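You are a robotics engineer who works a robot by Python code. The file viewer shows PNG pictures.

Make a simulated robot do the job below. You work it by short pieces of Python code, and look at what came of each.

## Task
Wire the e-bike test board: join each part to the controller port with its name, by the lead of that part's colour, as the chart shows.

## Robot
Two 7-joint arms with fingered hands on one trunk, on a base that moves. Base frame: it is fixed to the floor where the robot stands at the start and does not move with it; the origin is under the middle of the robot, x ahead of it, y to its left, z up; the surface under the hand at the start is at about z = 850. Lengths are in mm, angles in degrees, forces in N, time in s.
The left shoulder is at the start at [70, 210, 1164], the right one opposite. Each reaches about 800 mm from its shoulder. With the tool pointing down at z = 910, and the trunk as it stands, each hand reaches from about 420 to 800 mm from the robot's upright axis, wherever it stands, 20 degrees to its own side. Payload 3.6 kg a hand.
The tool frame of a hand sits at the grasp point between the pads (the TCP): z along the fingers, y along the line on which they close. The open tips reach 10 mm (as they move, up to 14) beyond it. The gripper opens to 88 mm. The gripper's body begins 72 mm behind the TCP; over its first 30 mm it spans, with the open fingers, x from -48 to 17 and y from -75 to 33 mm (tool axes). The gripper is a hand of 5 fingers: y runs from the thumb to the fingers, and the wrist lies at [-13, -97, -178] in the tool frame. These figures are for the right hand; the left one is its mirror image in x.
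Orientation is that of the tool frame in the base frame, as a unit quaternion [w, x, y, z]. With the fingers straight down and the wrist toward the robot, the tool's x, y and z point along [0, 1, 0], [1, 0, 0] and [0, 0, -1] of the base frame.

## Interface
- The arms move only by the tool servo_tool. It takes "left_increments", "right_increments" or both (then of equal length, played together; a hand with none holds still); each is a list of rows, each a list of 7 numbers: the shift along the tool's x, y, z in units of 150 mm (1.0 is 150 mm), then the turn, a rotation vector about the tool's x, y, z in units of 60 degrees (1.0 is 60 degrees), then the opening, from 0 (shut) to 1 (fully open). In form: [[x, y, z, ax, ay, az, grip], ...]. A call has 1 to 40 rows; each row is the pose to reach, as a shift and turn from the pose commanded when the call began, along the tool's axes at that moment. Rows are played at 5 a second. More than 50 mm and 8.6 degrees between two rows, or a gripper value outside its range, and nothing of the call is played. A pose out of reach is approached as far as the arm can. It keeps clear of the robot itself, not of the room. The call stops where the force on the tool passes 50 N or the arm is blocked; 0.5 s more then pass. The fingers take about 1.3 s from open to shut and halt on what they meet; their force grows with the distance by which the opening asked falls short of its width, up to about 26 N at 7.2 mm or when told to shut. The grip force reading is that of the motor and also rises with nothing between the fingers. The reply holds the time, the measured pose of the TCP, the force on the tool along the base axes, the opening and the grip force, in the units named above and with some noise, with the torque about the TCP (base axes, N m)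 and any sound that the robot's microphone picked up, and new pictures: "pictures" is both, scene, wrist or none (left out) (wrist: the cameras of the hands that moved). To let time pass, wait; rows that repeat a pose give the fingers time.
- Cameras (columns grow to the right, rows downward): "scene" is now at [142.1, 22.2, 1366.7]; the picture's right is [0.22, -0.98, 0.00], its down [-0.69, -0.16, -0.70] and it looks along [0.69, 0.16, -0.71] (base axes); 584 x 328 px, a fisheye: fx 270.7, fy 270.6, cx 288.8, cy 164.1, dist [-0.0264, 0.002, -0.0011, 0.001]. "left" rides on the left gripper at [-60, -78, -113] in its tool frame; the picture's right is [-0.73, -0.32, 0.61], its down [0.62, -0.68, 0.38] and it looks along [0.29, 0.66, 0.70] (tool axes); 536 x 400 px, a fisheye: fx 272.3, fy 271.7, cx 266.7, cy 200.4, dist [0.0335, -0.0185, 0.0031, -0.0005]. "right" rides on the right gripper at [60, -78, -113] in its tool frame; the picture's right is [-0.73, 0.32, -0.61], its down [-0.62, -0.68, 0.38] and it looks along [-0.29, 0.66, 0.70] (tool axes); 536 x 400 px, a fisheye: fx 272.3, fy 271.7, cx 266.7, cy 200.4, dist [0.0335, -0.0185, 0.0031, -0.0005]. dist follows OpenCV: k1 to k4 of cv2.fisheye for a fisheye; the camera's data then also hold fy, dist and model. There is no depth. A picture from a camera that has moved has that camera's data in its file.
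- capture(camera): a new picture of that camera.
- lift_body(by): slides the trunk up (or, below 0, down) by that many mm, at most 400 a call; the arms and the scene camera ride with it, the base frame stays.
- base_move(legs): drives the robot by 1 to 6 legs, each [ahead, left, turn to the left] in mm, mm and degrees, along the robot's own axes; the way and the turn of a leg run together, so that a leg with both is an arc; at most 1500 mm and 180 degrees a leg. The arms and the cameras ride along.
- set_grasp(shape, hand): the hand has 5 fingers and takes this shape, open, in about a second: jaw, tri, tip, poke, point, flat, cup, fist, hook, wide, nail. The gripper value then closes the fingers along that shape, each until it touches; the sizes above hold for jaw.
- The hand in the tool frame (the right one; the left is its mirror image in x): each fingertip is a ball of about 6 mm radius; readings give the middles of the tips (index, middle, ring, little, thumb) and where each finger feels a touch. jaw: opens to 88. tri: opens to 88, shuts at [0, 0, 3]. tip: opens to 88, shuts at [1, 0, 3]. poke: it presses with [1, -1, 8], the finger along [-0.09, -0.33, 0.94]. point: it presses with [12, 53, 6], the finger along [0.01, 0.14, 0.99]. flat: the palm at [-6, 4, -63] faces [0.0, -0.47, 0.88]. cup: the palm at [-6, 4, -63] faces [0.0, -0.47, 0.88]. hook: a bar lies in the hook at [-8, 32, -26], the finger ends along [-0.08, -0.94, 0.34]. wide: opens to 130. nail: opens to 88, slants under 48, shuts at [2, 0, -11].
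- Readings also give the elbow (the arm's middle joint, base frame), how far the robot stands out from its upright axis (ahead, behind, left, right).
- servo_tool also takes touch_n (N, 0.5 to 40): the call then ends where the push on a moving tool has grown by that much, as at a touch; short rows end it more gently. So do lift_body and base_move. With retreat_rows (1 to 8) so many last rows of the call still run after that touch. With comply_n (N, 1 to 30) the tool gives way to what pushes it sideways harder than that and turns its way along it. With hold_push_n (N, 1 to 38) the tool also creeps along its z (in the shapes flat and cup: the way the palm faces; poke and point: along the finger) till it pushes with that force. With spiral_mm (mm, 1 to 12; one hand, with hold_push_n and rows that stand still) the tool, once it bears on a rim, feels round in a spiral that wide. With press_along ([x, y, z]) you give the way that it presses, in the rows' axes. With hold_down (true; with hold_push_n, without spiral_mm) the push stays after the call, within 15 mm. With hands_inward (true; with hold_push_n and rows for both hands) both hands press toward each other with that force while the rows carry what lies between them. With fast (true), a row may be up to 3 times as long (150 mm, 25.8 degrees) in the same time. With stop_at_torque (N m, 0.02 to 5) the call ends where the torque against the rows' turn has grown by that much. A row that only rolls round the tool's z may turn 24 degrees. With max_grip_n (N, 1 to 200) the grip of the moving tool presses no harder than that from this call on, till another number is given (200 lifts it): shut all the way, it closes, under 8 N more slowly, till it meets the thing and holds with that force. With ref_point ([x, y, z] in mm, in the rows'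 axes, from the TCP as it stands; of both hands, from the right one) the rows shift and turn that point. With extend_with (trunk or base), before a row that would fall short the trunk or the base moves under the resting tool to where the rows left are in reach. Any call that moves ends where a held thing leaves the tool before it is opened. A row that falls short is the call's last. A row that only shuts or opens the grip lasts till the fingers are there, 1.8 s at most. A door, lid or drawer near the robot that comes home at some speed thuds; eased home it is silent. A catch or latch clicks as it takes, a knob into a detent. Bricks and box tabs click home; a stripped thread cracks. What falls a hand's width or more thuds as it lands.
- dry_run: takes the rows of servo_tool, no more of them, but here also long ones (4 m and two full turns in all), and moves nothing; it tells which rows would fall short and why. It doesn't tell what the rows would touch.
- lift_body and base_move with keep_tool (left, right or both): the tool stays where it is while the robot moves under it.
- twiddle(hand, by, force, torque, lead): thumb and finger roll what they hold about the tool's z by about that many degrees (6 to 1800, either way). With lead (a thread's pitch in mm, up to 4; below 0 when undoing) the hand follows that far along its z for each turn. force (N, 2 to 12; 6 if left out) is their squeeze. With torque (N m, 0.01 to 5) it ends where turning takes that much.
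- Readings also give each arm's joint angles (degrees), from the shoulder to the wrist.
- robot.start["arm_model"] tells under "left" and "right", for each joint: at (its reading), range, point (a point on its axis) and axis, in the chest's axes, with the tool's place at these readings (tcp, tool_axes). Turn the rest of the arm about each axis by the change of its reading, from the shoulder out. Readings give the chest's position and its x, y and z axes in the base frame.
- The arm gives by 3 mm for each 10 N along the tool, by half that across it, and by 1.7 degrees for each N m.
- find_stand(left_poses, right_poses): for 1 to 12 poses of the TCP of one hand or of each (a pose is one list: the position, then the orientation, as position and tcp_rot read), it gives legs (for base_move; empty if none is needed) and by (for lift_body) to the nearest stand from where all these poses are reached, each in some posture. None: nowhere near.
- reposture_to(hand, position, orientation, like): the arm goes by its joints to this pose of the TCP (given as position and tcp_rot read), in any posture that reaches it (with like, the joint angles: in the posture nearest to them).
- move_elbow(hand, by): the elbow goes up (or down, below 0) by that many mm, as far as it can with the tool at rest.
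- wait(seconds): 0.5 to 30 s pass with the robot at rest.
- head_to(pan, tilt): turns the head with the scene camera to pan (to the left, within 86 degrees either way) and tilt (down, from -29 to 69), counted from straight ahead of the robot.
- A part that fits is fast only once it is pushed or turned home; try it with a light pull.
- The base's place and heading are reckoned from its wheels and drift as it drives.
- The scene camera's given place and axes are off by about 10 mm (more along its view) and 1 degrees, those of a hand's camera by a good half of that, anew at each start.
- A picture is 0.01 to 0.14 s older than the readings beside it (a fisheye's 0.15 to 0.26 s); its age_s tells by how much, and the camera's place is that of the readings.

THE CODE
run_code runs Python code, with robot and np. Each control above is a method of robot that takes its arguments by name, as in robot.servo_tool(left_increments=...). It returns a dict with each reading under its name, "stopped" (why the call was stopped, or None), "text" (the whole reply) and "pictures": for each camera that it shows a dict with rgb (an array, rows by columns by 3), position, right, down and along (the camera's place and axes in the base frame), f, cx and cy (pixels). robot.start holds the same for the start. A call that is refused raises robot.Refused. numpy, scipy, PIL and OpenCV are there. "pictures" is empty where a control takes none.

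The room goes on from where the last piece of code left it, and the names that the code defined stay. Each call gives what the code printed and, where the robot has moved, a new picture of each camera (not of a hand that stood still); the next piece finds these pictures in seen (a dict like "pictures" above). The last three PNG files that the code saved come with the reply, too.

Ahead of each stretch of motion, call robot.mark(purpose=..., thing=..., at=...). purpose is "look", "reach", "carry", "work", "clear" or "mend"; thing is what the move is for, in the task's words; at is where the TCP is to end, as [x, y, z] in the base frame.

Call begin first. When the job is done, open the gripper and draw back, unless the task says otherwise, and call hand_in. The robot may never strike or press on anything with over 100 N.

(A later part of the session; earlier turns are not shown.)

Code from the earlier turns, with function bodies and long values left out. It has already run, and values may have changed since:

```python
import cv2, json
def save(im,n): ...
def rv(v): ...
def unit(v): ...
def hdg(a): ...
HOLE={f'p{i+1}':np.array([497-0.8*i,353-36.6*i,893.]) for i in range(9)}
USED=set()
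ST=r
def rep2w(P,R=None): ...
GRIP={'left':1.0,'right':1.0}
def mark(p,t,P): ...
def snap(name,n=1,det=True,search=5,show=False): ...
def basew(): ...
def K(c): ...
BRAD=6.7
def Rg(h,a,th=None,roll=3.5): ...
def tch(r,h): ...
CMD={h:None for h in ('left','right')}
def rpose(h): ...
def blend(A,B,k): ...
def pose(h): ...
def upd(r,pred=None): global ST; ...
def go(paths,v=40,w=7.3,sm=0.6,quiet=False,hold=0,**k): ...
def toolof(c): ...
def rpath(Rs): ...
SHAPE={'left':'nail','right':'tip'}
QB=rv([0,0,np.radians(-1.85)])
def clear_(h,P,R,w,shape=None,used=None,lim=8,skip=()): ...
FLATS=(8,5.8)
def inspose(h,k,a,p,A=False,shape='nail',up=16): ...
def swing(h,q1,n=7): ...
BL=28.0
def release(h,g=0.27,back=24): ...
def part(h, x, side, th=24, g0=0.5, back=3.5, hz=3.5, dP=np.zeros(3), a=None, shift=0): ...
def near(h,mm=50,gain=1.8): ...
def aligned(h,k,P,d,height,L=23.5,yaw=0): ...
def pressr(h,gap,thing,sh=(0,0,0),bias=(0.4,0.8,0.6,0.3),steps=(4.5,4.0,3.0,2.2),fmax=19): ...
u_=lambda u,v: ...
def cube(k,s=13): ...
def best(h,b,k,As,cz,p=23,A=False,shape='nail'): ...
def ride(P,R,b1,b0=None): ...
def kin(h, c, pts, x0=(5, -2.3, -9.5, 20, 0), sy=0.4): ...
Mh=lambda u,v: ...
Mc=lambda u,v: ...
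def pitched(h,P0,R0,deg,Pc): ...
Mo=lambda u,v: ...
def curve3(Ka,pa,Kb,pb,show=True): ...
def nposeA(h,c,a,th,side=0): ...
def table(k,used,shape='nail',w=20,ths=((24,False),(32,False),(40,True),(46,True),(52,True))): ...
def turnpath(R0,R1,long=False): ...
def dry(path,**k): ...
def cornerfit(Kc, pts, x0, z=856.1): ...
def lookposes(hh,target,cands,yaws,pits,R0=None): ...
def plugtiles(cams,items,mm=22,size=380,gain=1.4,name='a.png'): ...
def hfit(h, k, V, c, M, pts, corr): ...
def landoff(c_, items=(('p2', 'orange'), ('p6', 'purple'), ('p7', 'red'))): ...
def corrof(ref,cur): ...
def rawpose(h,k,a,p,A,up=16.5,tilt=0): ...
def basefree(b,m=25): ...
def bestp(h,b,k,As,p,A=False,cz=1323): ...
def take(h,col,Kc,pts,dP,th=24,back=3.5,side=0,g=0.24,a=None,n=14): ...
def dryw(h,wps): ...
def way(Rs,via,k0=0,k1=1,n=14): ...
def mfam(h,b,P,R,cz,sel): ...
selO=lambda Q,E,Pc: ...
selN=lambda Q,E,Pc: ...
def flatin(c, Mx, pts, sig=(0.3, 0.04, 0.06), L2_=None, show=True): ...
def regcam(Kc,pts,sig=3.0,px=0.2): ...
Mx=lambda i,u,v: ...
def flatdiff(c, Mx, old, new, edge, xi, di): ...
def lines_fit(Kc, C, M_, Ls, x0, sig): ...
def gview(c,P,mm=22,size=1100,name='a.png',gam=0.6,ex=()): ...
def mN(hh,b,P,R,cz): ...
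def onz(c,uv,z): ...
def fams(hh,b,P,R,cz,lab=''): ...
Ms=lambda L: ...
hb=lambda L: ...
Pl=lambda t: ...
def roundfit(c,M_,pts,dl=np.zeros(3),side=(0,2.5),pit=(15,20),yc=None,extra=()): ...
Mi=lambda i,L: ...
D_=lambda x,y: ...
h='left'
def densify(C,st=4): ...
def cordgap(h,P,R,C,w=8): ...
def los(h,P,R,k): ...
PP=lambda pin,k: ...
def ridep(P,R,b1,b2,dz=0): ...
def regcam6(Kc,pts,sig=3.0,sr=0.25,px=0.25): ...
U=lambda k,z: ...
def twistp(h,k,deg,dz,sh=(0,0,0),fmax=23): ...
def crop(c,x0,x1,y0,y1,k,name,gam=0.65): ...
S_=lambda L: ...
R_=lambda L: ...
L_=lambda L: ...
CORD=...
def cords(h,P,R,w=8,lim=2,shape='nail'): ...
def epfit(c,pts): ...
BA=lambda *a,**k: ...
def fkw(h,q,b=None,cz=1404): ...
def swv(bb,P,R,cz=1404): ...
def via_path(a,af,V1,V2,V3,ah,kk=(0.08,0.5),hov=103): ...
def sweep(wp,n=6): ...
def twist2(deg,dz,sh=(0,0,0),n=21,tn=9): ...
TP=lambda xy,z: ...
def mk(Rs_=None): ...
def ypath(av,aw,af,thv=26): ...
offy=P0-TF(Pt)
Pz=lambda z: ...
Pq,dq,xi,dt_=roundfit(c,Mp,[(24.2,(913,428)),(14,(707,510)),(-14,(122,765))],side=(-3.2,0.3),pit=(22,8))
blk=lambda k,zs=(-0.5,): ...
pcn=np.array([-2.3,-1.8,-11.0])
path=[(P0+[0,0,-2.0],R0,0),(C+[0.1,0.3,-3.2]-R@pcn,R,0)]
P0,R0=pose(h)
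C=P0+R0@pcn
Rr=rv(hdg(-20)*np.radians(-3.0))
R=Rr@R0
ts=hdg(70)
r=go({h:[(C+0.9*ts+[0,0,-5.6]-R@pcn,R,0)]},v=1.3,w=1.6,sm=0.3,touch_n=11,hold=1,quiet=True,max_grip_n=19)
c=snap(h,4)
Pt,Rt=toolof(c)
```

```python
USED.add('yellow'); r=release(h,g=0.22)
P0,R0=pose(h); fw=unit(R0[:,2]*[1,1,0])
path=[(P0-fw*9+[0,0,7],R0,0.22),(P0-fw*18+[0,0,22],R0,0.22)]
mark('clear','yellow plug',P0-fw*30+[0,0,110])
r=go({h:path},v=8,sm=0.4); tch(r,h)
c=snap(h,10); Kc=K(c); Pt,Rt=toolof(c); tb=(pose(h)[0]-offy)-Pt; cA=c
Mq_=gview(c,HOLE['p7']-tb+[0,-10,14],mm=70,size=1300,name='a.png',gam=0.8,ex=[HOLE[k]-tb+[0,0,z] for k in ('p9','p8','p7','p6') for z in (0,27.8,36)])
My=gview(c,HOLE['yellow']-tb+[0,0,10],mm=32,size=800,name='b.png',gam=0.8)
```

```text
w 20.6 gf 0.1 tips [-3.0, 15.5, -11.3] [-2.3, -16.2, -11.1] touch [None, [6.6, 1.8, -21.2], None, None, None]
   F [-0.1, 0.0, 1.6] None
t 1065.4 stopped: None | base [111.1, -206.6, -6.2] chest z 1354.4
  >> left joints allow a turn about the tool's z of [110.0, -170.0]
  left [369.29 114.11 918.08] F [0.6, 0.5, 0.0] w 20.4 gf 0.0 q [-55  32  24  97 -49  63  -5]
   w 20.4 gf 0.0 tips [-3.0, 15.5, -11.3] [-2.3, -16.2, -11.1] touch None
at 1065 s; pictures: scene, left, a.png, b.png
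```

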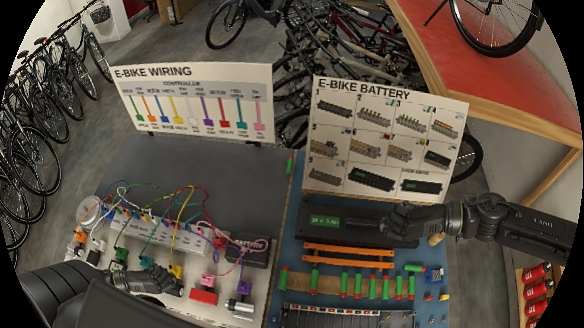

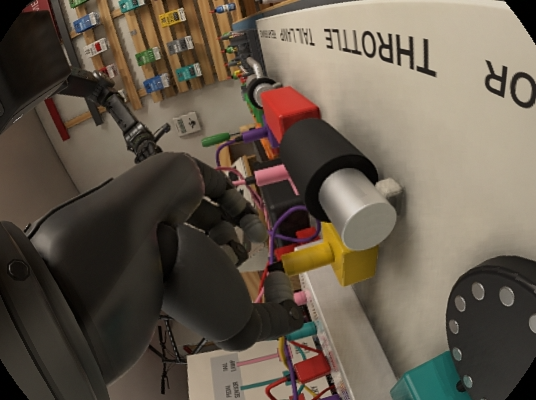

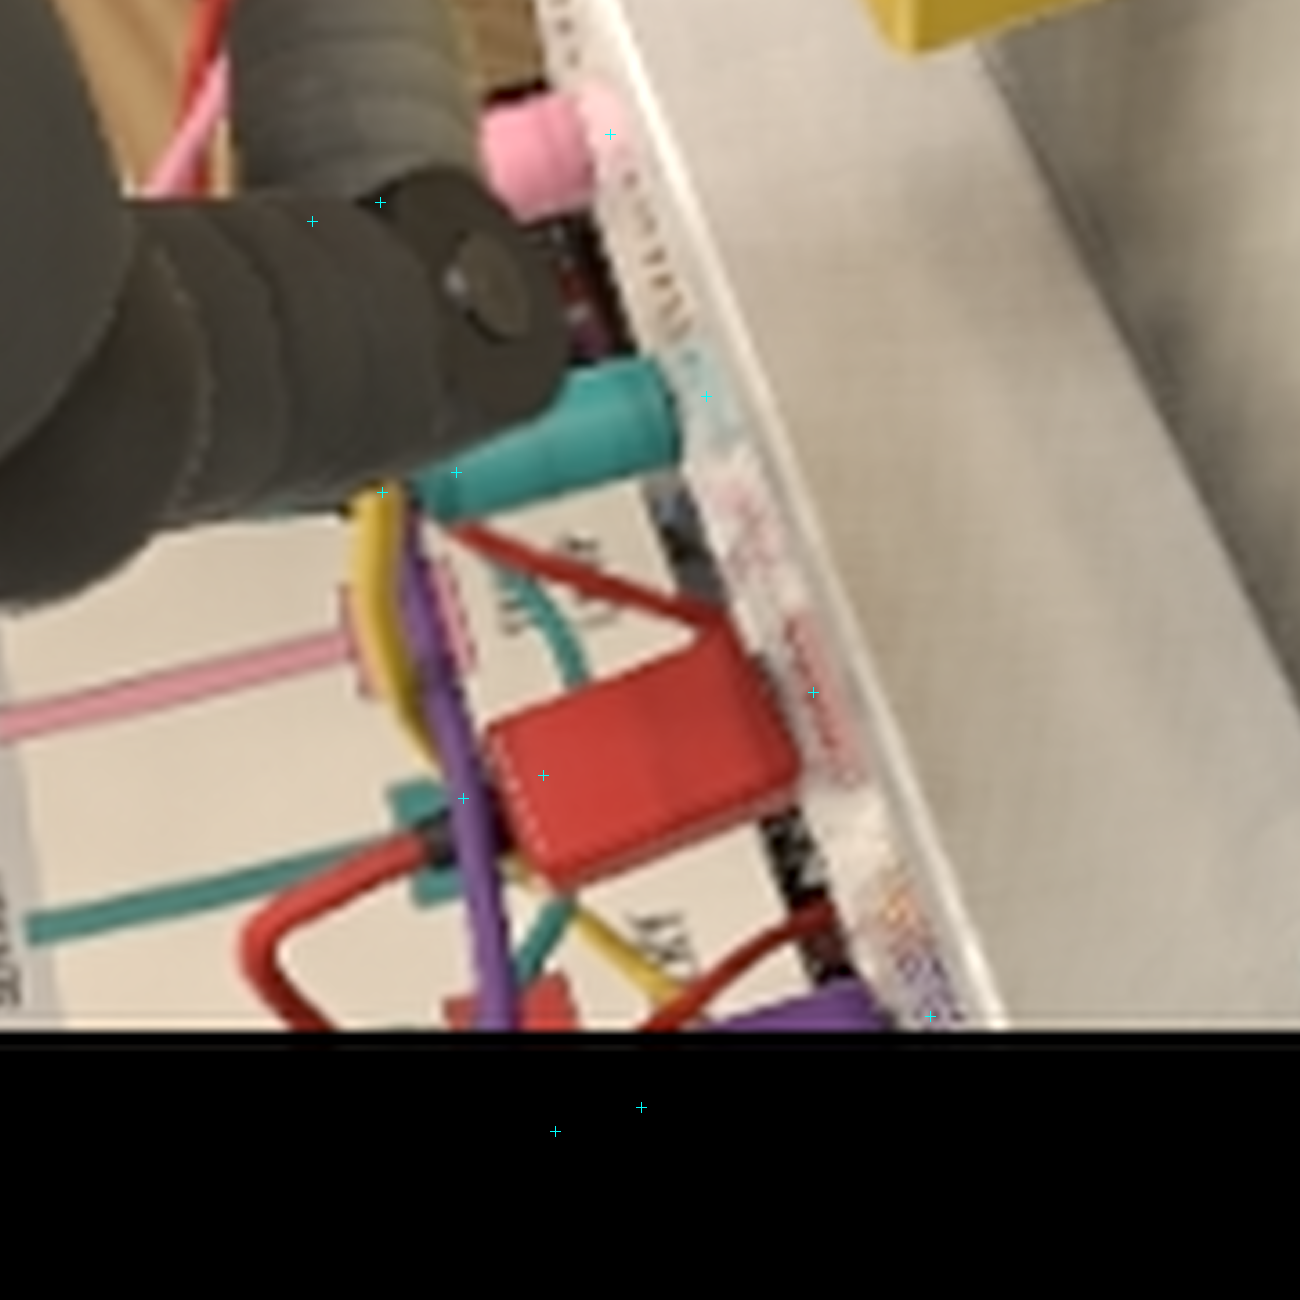

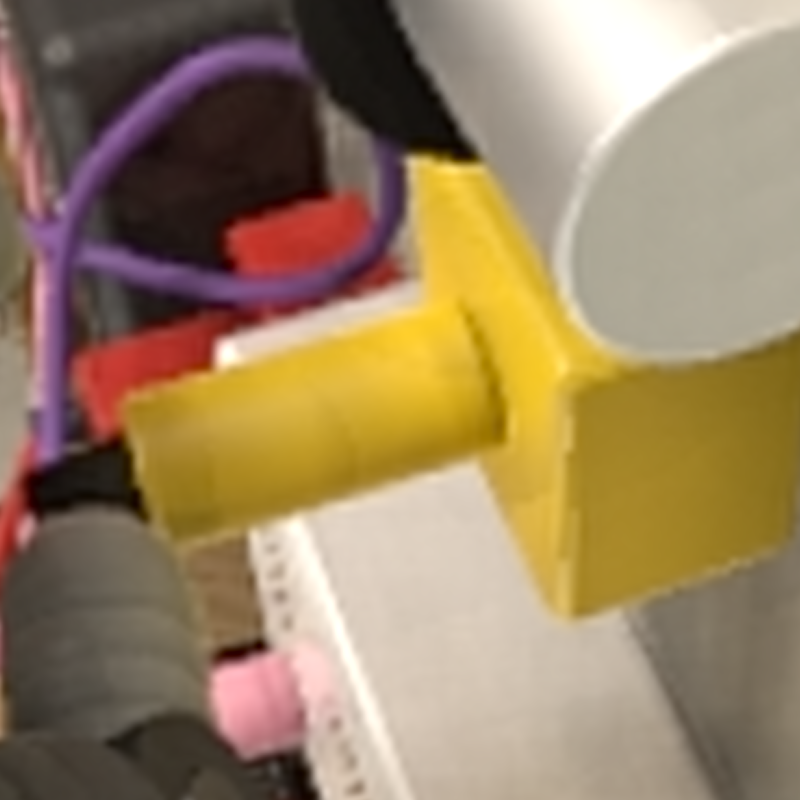

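```python
pts=[(U('yellow',0),My(483,372)),(U('yellow',27.8),My(147,476)),(U('p9',0),Mq_(580,150)),(U('p8',0),Mq_(670,408))]
TF,Rr=regcam6(Kc,pts,sig=1.0,sr=0.25)
def TI(X): return Kc['position']+Rr.T@(X-TF(Kc['position']))
box=lambda k:[TI(HOLE[k]+QB@[i*5,j*9,z]) for i in (-1,1) for j in (-1,1) for z in (0,27.8)]+[TI(HOLE[k]+[0,0,36])]
M1=gview(c,TI(HOLE['red']+[0,0,18]),mm=32,size=900,name='a.png',gam=0.8,ex=box('red'))
M2=gview(c,TI(HOLE['p7']+[0,0,16]),mm=28,size=900,name='b.png',gam=0.8,ex=box('p7'))
M3=gview(c,TI(HOLE['purple']*0.5+0.5*HOLE['pink']+[0,0,16]),mm=42,size=900,name='c.png',gam=0.8,ex=[TI(U(k,z)) for k in ('pink','purple') for z in (0,27.8,36)])
```

```text
shift [-0.62  1.42 -1.02  0.15  0.33 -0.01] sd [0.59 0.68 0.44] res [0.18 0.18 0.5  0.52]
at 1065 s; pictures: a.png, b.png, c.png
```

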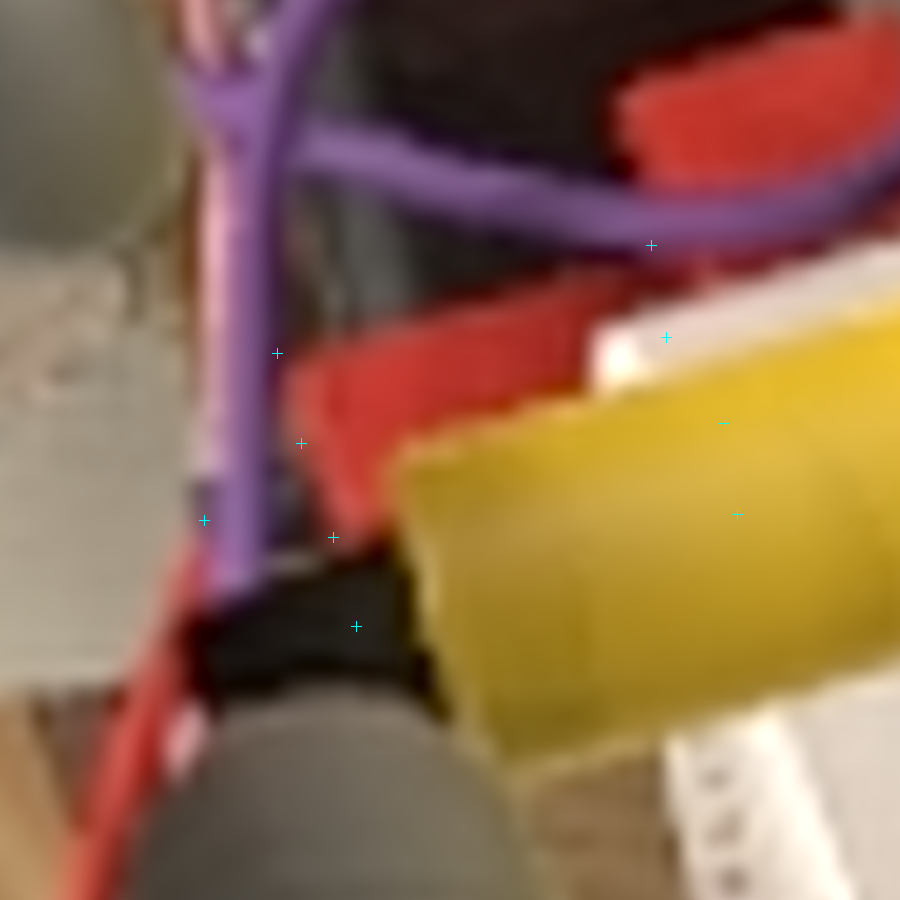

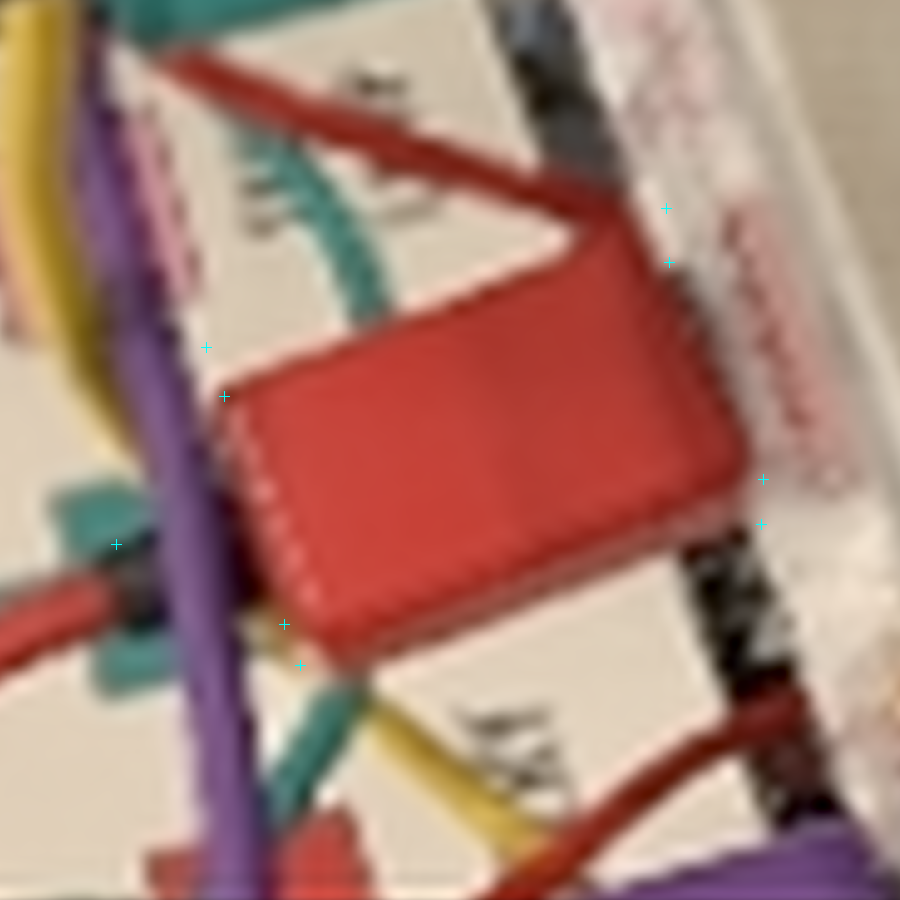

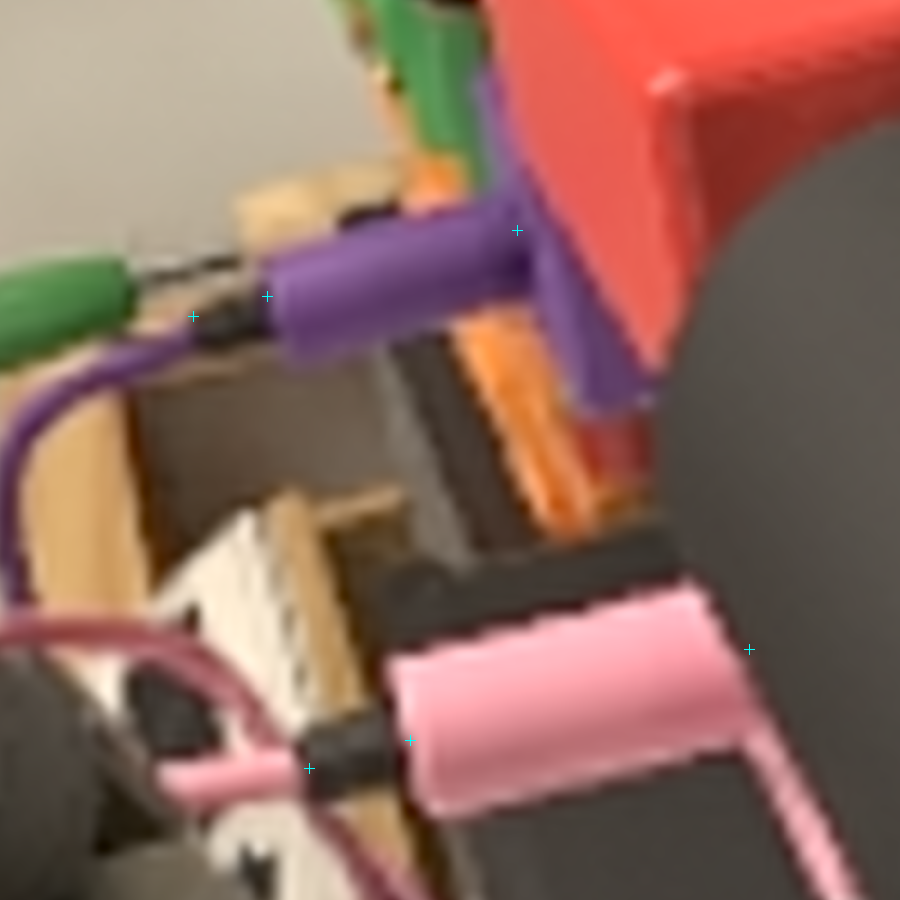

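```python
cs=snap('scene',20); Ks=K(cs)
MS=gview(cs,HOLE['p7']+[0,0,30],mm=85,size=1100,name='s.png',gam=0.8,ex=[U(k,z) for k in ('p6','p7','p8','p9') for z in (0,36)])
ML=gview(c,TI(HOLE['p7']+[-20,-10,30]),mm=75,size=1100,name='l.png',gam=0.8)
print(FLATS,BL,BRAD)
```

```text
(8, 5.8) 28.0 6.7
at 1065 s; pictures: s.png, l.png
```

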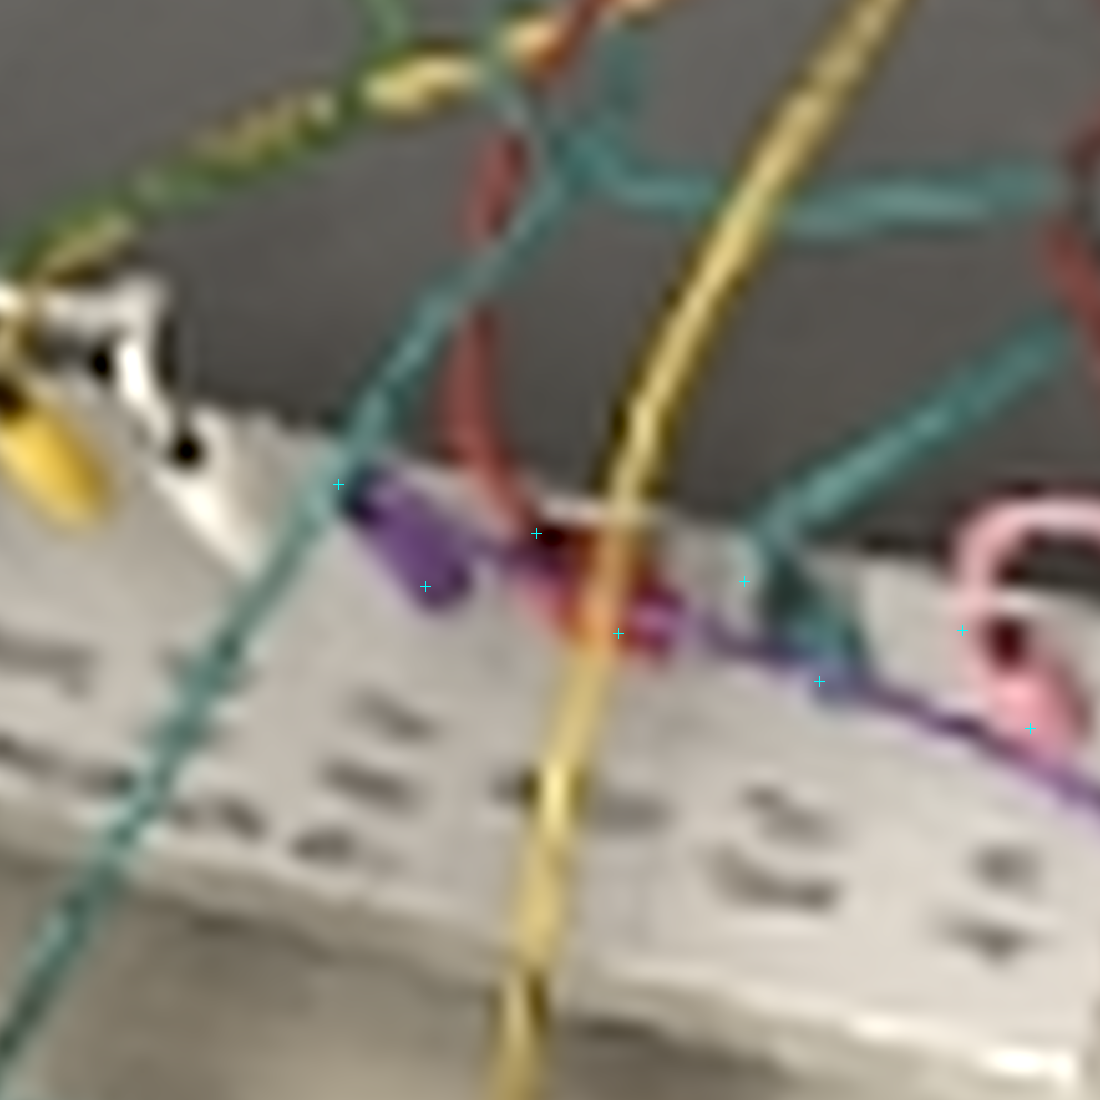

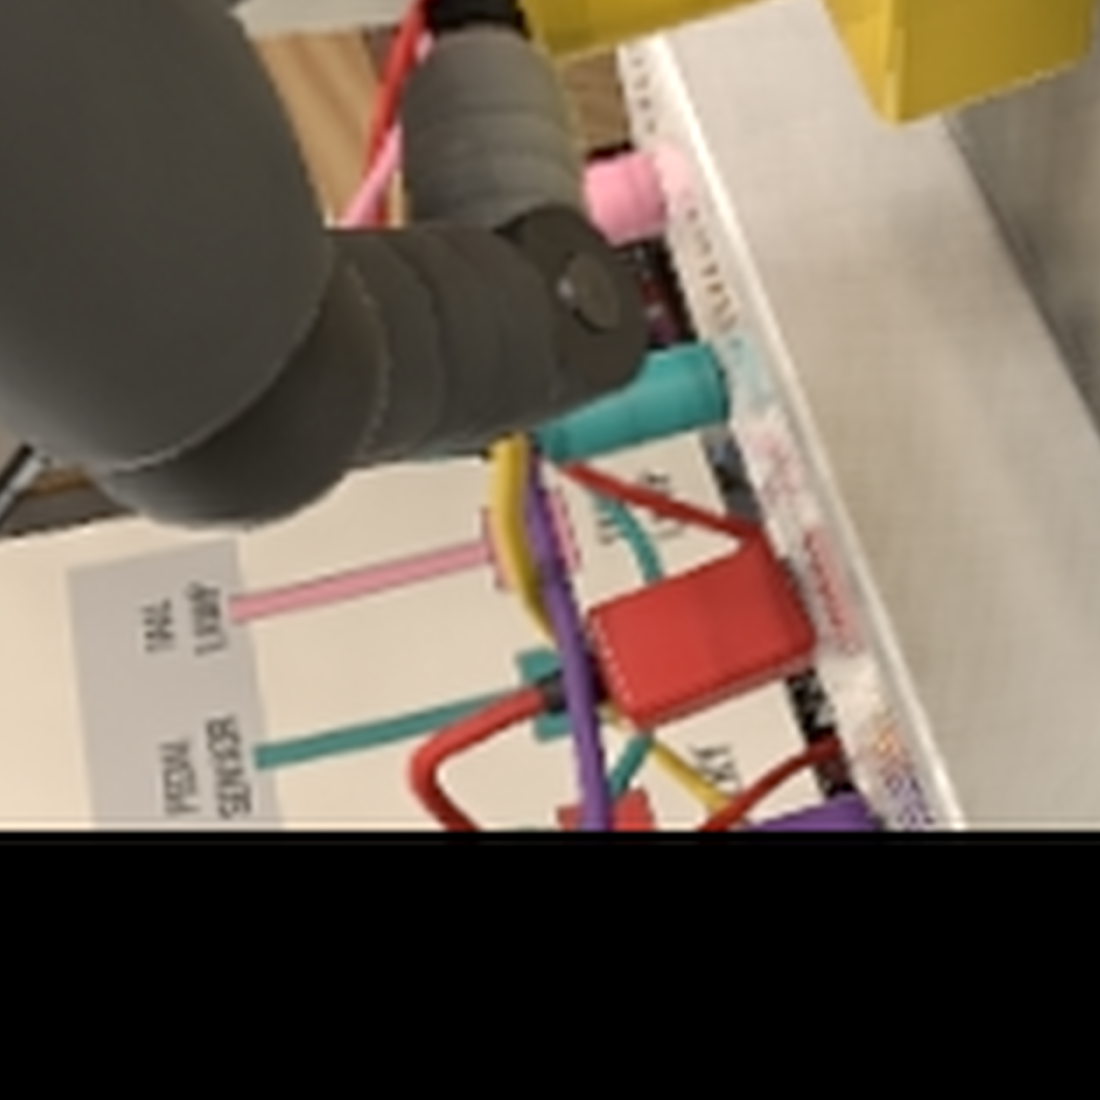

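```python
Rk=Rg(h,215,-3,roll=0); tip=np.array([-1,-1,8.]); print('finger dir',Rk@[0.09,-0.33,0.94])
offk=np.array([3.0,-3.0,0]); T7=HOLE['p7']+[0,-9.0,28.5]
Pk=lambda z:T7+offk+[0,0,z]-Rk@tip
P0,R0=pose(h); F,an=rpath([R0,Rk]); print(an)
path=[(P0+[-3,0,30],R0,0.22),(np.array([385,118,990.]),F(0.12),0.22),(np.array([440,120,1010.]),F(0.55),0.22),(Pk(68),Rk,0.22)]
ok,t=dry({h:path+[(Pk(-6),Rk,0.22)]},v=20); print(ok,t)
for P,R,g in path: fams(h,basew(),P,R,1354,cords(h,P,R,w=20,lim=10))
```

```text
finger dir [-0.08  0.35 -0.93]
71.53975495342426
True every row is in reach
 | in+ m11 [-55, 23, 33, 105, -59, 70, 5] | in- m0 [-51, 19, 36, 105, 115, -75, -172]
 | out+ m28 [14, 100, -95, 115, 44, 50, -64] | out- m27 [14, 100, -95, 115, -136, -50, 116] | in+ m14 [136, 75, 132, 115, 57, 60, -74] | in- m14 [136, 75, 132, 115, -123, -60, 106]
 | out+ m19 [69, 110, -120, 125, -7, 16, 22] | out- m19 [5, 108, -71, 125, -125, -25, 147] | in+ m17 [-49, 32, 39, 125, -87, 61, 82] | in- m17 [-49, 32, 39, 125, 93, -61, -98]
 | out+ m26 [63, 97, -101, 118, -74, 23, 128] | out- m26 [63, 97, -101, 118, 106, -23, -52] | in+ m25 [-39, 58, 24, 118, -96, 55, 133] | in- m25 [-39, 58, 24, 118, 84, -55, -47]
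at 1065 s; pictures: scene
```

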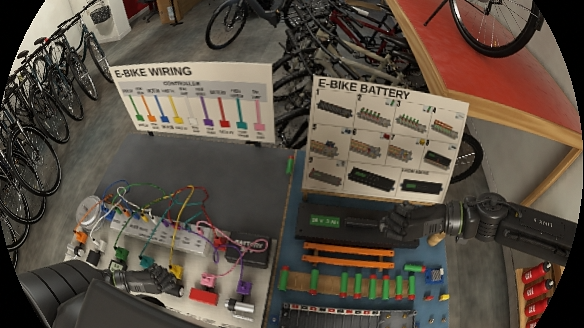

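```python
mark('reach','red plug in the controller',Pk(0))
r=go({h:path},v=20)
r=upd(robot.set_grasp(shape='poke',hand=h)); SHAPE[h]='poke'; GRIP[h]=1.0; CMD[h]=rpose(h); print(r[h+'_fingertips'],r[h+'_gripper_width'],r[h+'_force'])
c=snap(h,8); Kc=K(c); Pt,Rt=toolof(c); tb=(pose(h)[0]-offk)-Pt
M_=gview(c,HOLE['p7']-tb+[0,0,25],mm=75,size=1300,name='a.png',gam=0.8,ex=[HOLE[k]-tb+[0,0,z] for k in ('p9','p8','p7','p6','p5') for z in (0,36)]+[T7-tb])
```

```text
t 1068.9 stopped: None | base [111.1, -206.6, -6.2] chest z 1354.1
  >> left joints allow a turn about the tool's z of [60.0, -60.0]
  left [ 494.04  122.53 1001.17] F [-0.2, -0.1, 0.2] w 20.4 gf 0.1 q [-42  59  26 117 -95  54 131]
[[-1.1, 3.4, 4.2], [7.2, -3.5, -35.1], [20.8, -6.6, -43.0], [33.4, -7.6, -45.9], [-8.7, -0.3, -32.8]] 0.0 [-0.3, 0.0, -0.6]
at 1070 s; pictures: scene, left, a.png
```

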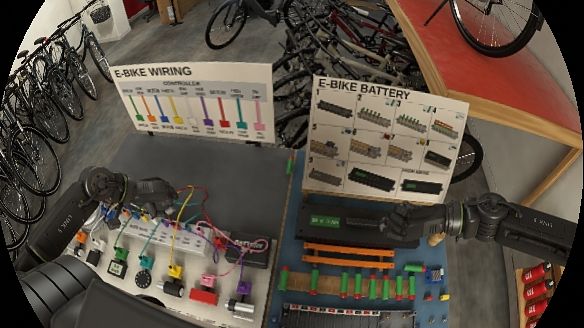

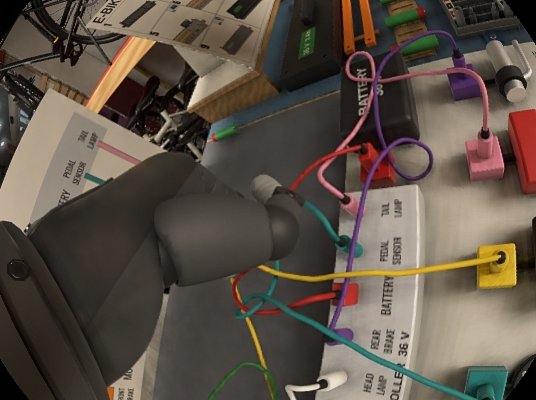

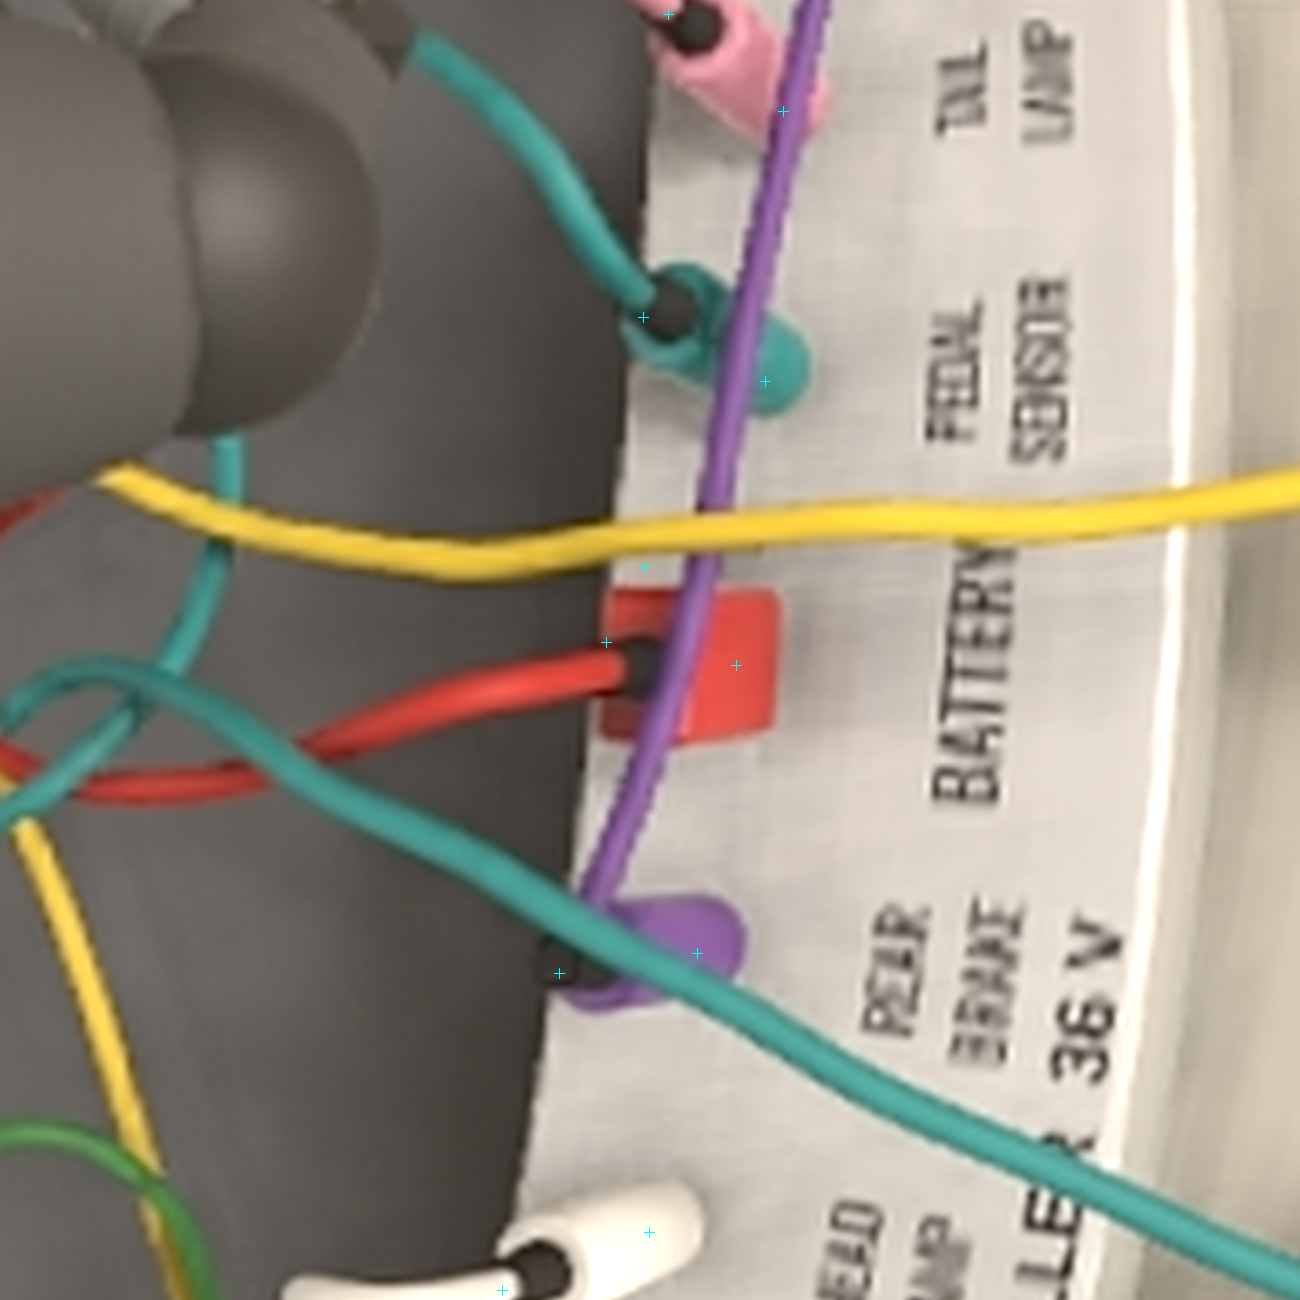

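```python
P0,R0=pose(h); ball=np.array([-1.1,3.4,4.2]); Bt=HOLE['p7']+[0,-8.3,0]+offk
Pb=lambda z:np.r_[Bt[:2],z]-R0@ball
mark('work','red plug in the controller',Pb(931))
r=go({h:[(Pb(975),R0,1.0),(Pb(946),R0,1.0)]},v=10,quiet=True); print(r[h+'_force'],r.get(h+'_touch'))
c=snap(h,4); Kc=K(c); Pt,Rt=toolof(c); tb=(pose(h)[0]-offk)-Pt
M_=gview(c,HOLE['p7']-tb+[0,0,30],mm=50,size=1000,name='a.png',gam=0.8,ex=[HOLE[k]-tb+[0,0,z] for k in ('p8','p7','p6') for z in (0,36)]+[Pt+Rt@ball,Pt+Rt@ball+[0,0,-20.5]])
```

```text
[-0.3, 0.6, 0.1] None
at 1072 s; pictures: scene, left, a.png
```

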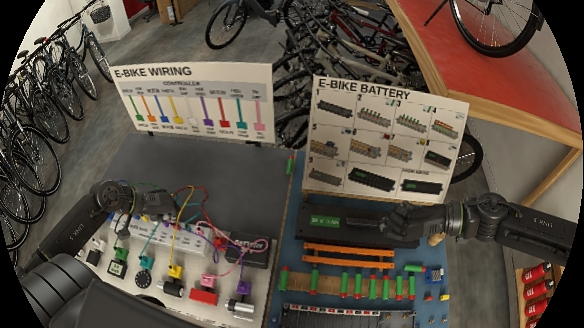

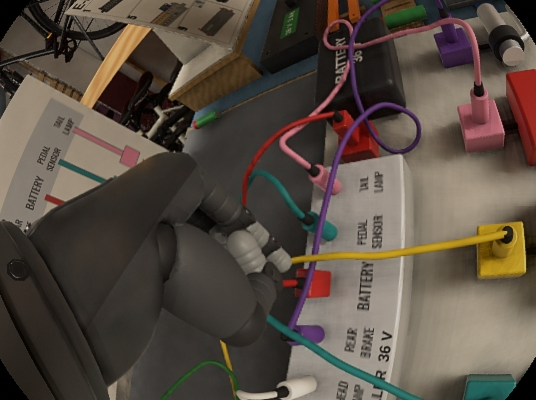

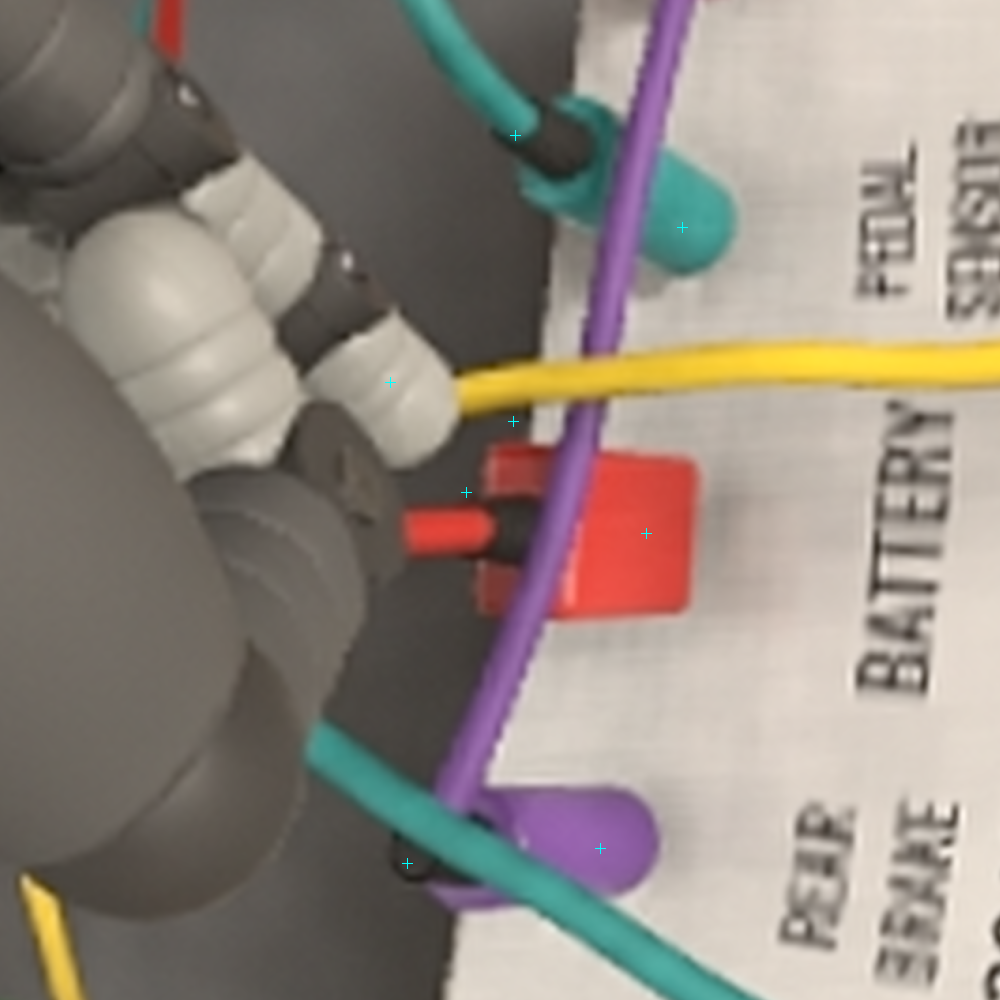

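```python
print(ST[h+'_fingertips'][0]); P0,R0=pose(h)
r=go({h:[(P0+[0,-0.3,-19],R0,1.0)]},v=3,sm=0.3,touch_n=3,quiet=True); print(pose(h)[0]-P0,r[h+'_force'],r.get(h+'_touch'))
P1,R1=pose(h)
r=go({h:[(P1+[0,0,-5.5],R1,1.0)]},v=1.2,sm=0.3,touch_n=13,hold=1,quiet=True); print(rep2w(*rpose(h))[0]-P1,r[h+'_force'],r.get(h+'_touch'),r[h+'_fingertips'][0],'snap' in r['text'])
c=snap(h,4); Kc=K(c); Pt,Rt=toolof(c); tb=(pose(h)[0]-offk)-Pt
M_=gview(c,HOLE['p7']-tb+[0,0,25],mm=45,size=1000,name='a.png',gam=0.8,ex=[HOLE[k]-tb+[0,0,z] for k in ('p8','p7','p6') for z in (0,36)])
```

```text
[-2.1, 0.7, 2.4]
t 1074.6 stopped: stopped in row 8 (left hand): the force on the tool changed by as much as was asked; the commanded pose now lies on the row's line, as far along as the tool got | base [111.1, -206.6, -6.2] chest z 1354.1
  >> left joints allow a turn about the tool's z of [220.0, -60.0]
  >> stopped in row 8 (left hand) the force on the tool changed by as much as was asked; the commanded pose now lies on the row's line, as far along as the tool got
  left [494.18 126.71 933.4 ] F [-0.3, 0.6, 0.5] w 0.0 gf 0.0 q [-35  56  13 108 -96  49 124]
[  1.7   -0.16 -16.77] [-0.3, 0.6, 0.5] None
[-0.57 -2.31 -0.6 ] [-0.6, -2.4, 11.0] [[-0.2, 3.1, 8.1], None, None, None, None] [-1.9, -0.1, 2.6] False
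at 1076 s; pictures: scene, left, a.png
```

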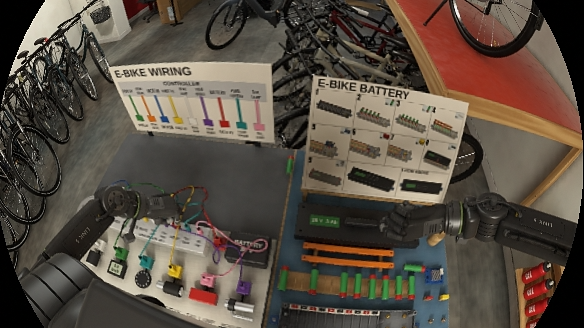

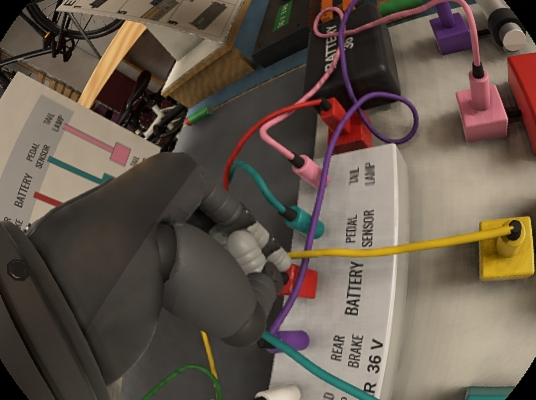

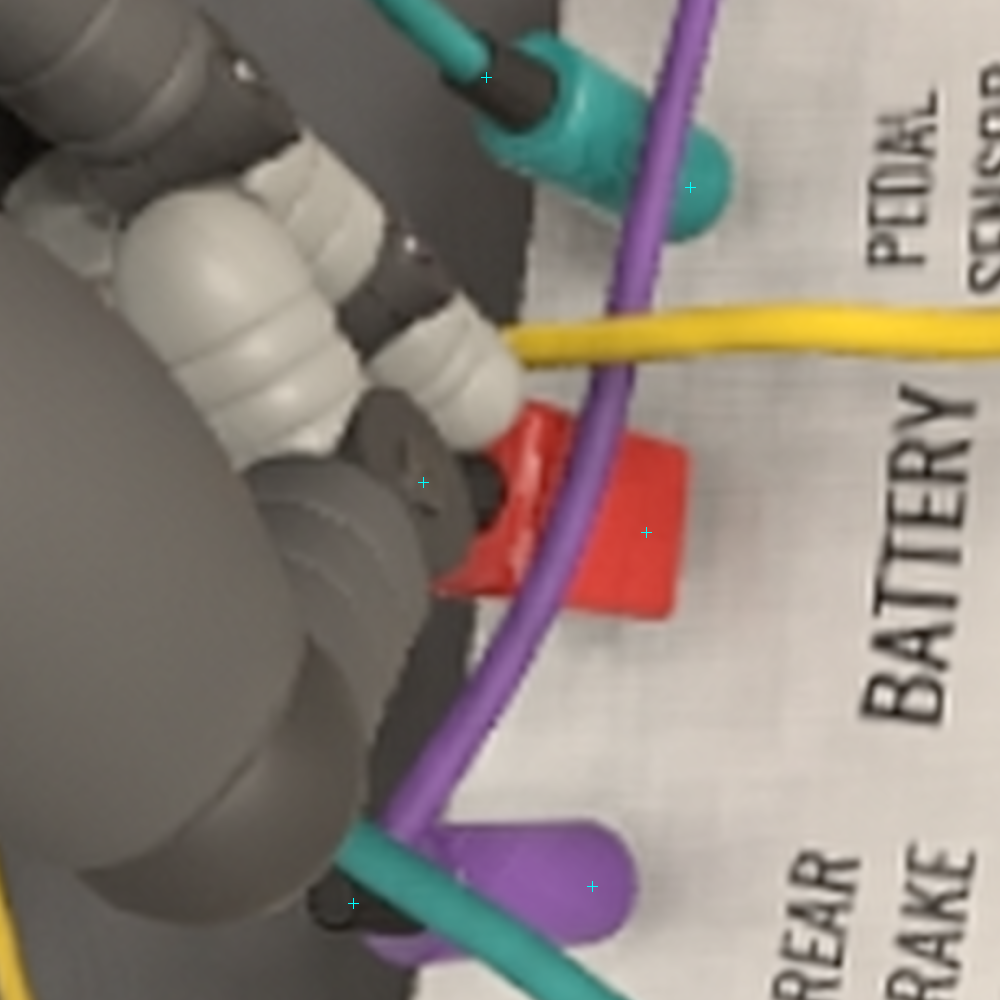

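```python
P1,R1=pose(h)
r=go({h:[(P1+[0,0,-2.0],R1,1.0)]},v=1.0,sm=0.3,touch_n=7,hold=1,quiet=True); print(r[h+'_force'],r.get(h+'_touch'),'snap' in r['text'])
P1,R1=pose(h); mark('clear','red plug',P1+[0,-2,28])
r=go({h:[(P1+[0,-0.5,10],R1,1.0),(P1+[0,-1.5,27],R1,1.0)]},v=6,sm=0.4,quiet=True); print(r[h+'_force'],r.get(h+'_touch'))
c=snap(h,6); Kc=K(c); Pt,Rt=toolof(c); tb=(pose(h)[0]-offk)-Pt
M_=gview(c,HOLE['p7']-tb+[0,0,30],mm=50,size=1000,name='a.png',gam=0.8,ex=[HOLE[k]-tb+[0,0,z] for k in ('p8','p7','p6') for z in (0,36)])
```

```text
[3.2, -3.8, 10.9] [[-0.3, -0.2, 7.4], None, None, None, None] False
[-0.4, -0.2, 0.0] None
at 1079 s; pictures: scene, left, a.png
```

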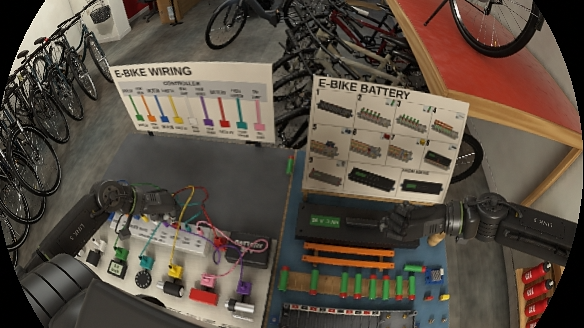

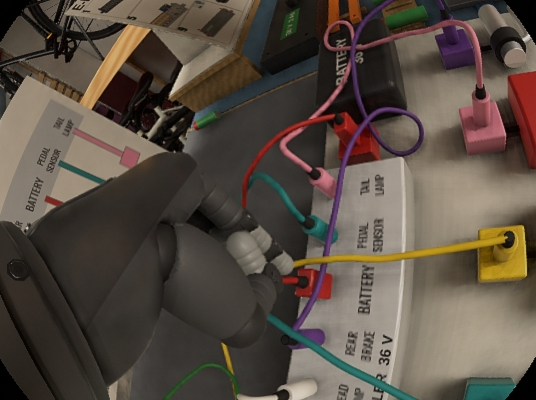

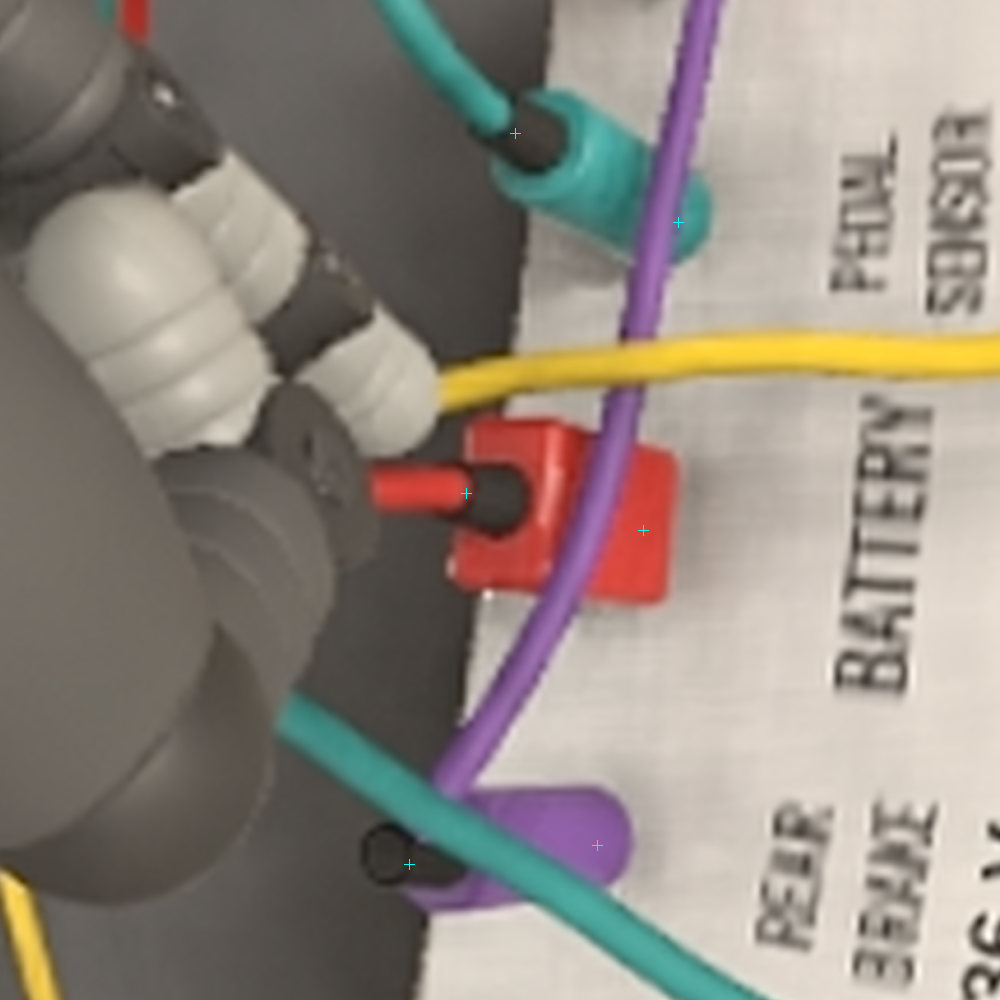

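```python
P0,R0=pose(h)
Pl,Rl=inspose(h,'white',38,22,up=112); Pl=Pl+[5,-18,0]; F,an=rpath([R0,Rl]); print(an,Pl)
path=[(P0+[0,-1,38],R0,1.0),(np.array([480,165,1022.]),F(0.15),1.0),(np.array([440,270,1030.]),F(0.6),1.0),(np.array([408,355,1015.]),F(0.95),1.0),(Pl,Rl,1.0)]
ok,t=dry({h:path},v=24); print(ok,t)
CORD['yellow']=densify([(372,115,921),(430,120,935),(490,120,930),(560,130,935),(600,130,940),(600,170,910),(540,225,930),(494,243,933)])
for (Pa,Ra,ga),(Pb_,Rb,gb) in zip(path,path[1:]): print('   ',[cords(h,*blend((Pa,Ra),(Pb_,Rb),s),w=8,lim=20) for s in (0.33,0.66,1)])
for P,R,g in path: fams(h,basew(),P,R,1354)
```

```text
65.22200681211245 [395.71 388.31 995.1 ]
True every row is in reach
    ['', '', '']
    ['', '', '']
    ['', '', '']
    ['', '', '']
 | out+ m27 [75, 96, -114, 116, -75, 22, 127] | out- m27 [75, 96, -114, 116, 105, -22, -53] | in+ m26 [-38, 57, 22, 116, -97, 55, 131] | in- m26 [-38, 57, 22, 116, 83, -55, -49]
 | out+ m22 [86, 109, -120, 122, -84, 26, 125] | out- m22 [86, 109, -120, 122, 96, -26, -55] | in+ m20 [-46, 48, 38, 122, -100, 59, 123] | in- m20 [-46, 48, 38, 122, 80, -59, -57]
 | out+ m24 [64, 120, -118, 119, 65, 14, -50] | out- m24 [64, 120, -118, 119, -115, -14, 130] | in+ m21 [148, 59, 119, 119, 100, 59, -59] | in- m21 [148, 59, 119, 119, -80, -59, 121]
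 | out+ m19 [41, 106, -124, 101, 84, 62, -72] | out- m19 [41, 106, -124, 101, -96, -62, 108] | in+ m24 [-42, 15, 61, 101, -73, 50, 32] | in- m23 [-42, 15, 61, 101, 107, -50, -148]
 | out+ m6 [33, 97, -125, 89, 88, 74, -69] | out- m6 [33, 97, -125, 89, -92, -74, 111] | in+ m25 [-38, 17, 63, 89, -67, 55, 20] | in- m11 [-38, 17, 63, 89, 113, -55, -160]
at 1079 s; pictures: scene
```

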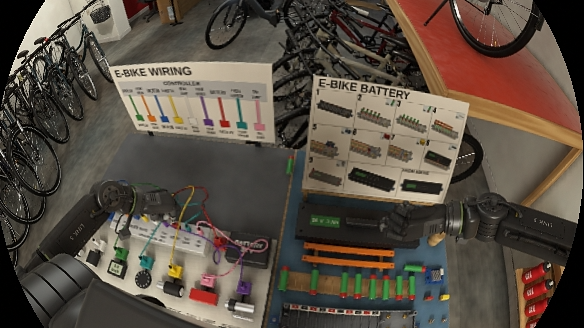

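```python
mark('clear','wired board',Pl)
r=go({h:path},v=24); print(ST['left_elbow'])
c=snap(h,12); Kc=K(c); Pt,Rt=toolof(c)
save(np.clip(255*(cv2.resize(np.asarray(c['rgb'],np.float32),None,fx=2.6,fy=2.6,interpolation=cv2.INTER_CUBIC).clip(0,255)/220)**0.8,0,255).astype(np.uint8),'l.png')
```

```text
t 1083.2 stopped: None | base [111.1, -206.6, -6.2] chest z 1353.5
  >> left joints allow a turn about the tool's z of [120.0, -140.0]
  left [395.79 388.08 995.28] F [0.0, 0.1, -0.1] w 0.0 gf 0.1 q [-36  17  65  88 -69  58  20]
[59.7, 120.6, 1114.3]
at 1083 s; pictures: scene, left, l.png
```

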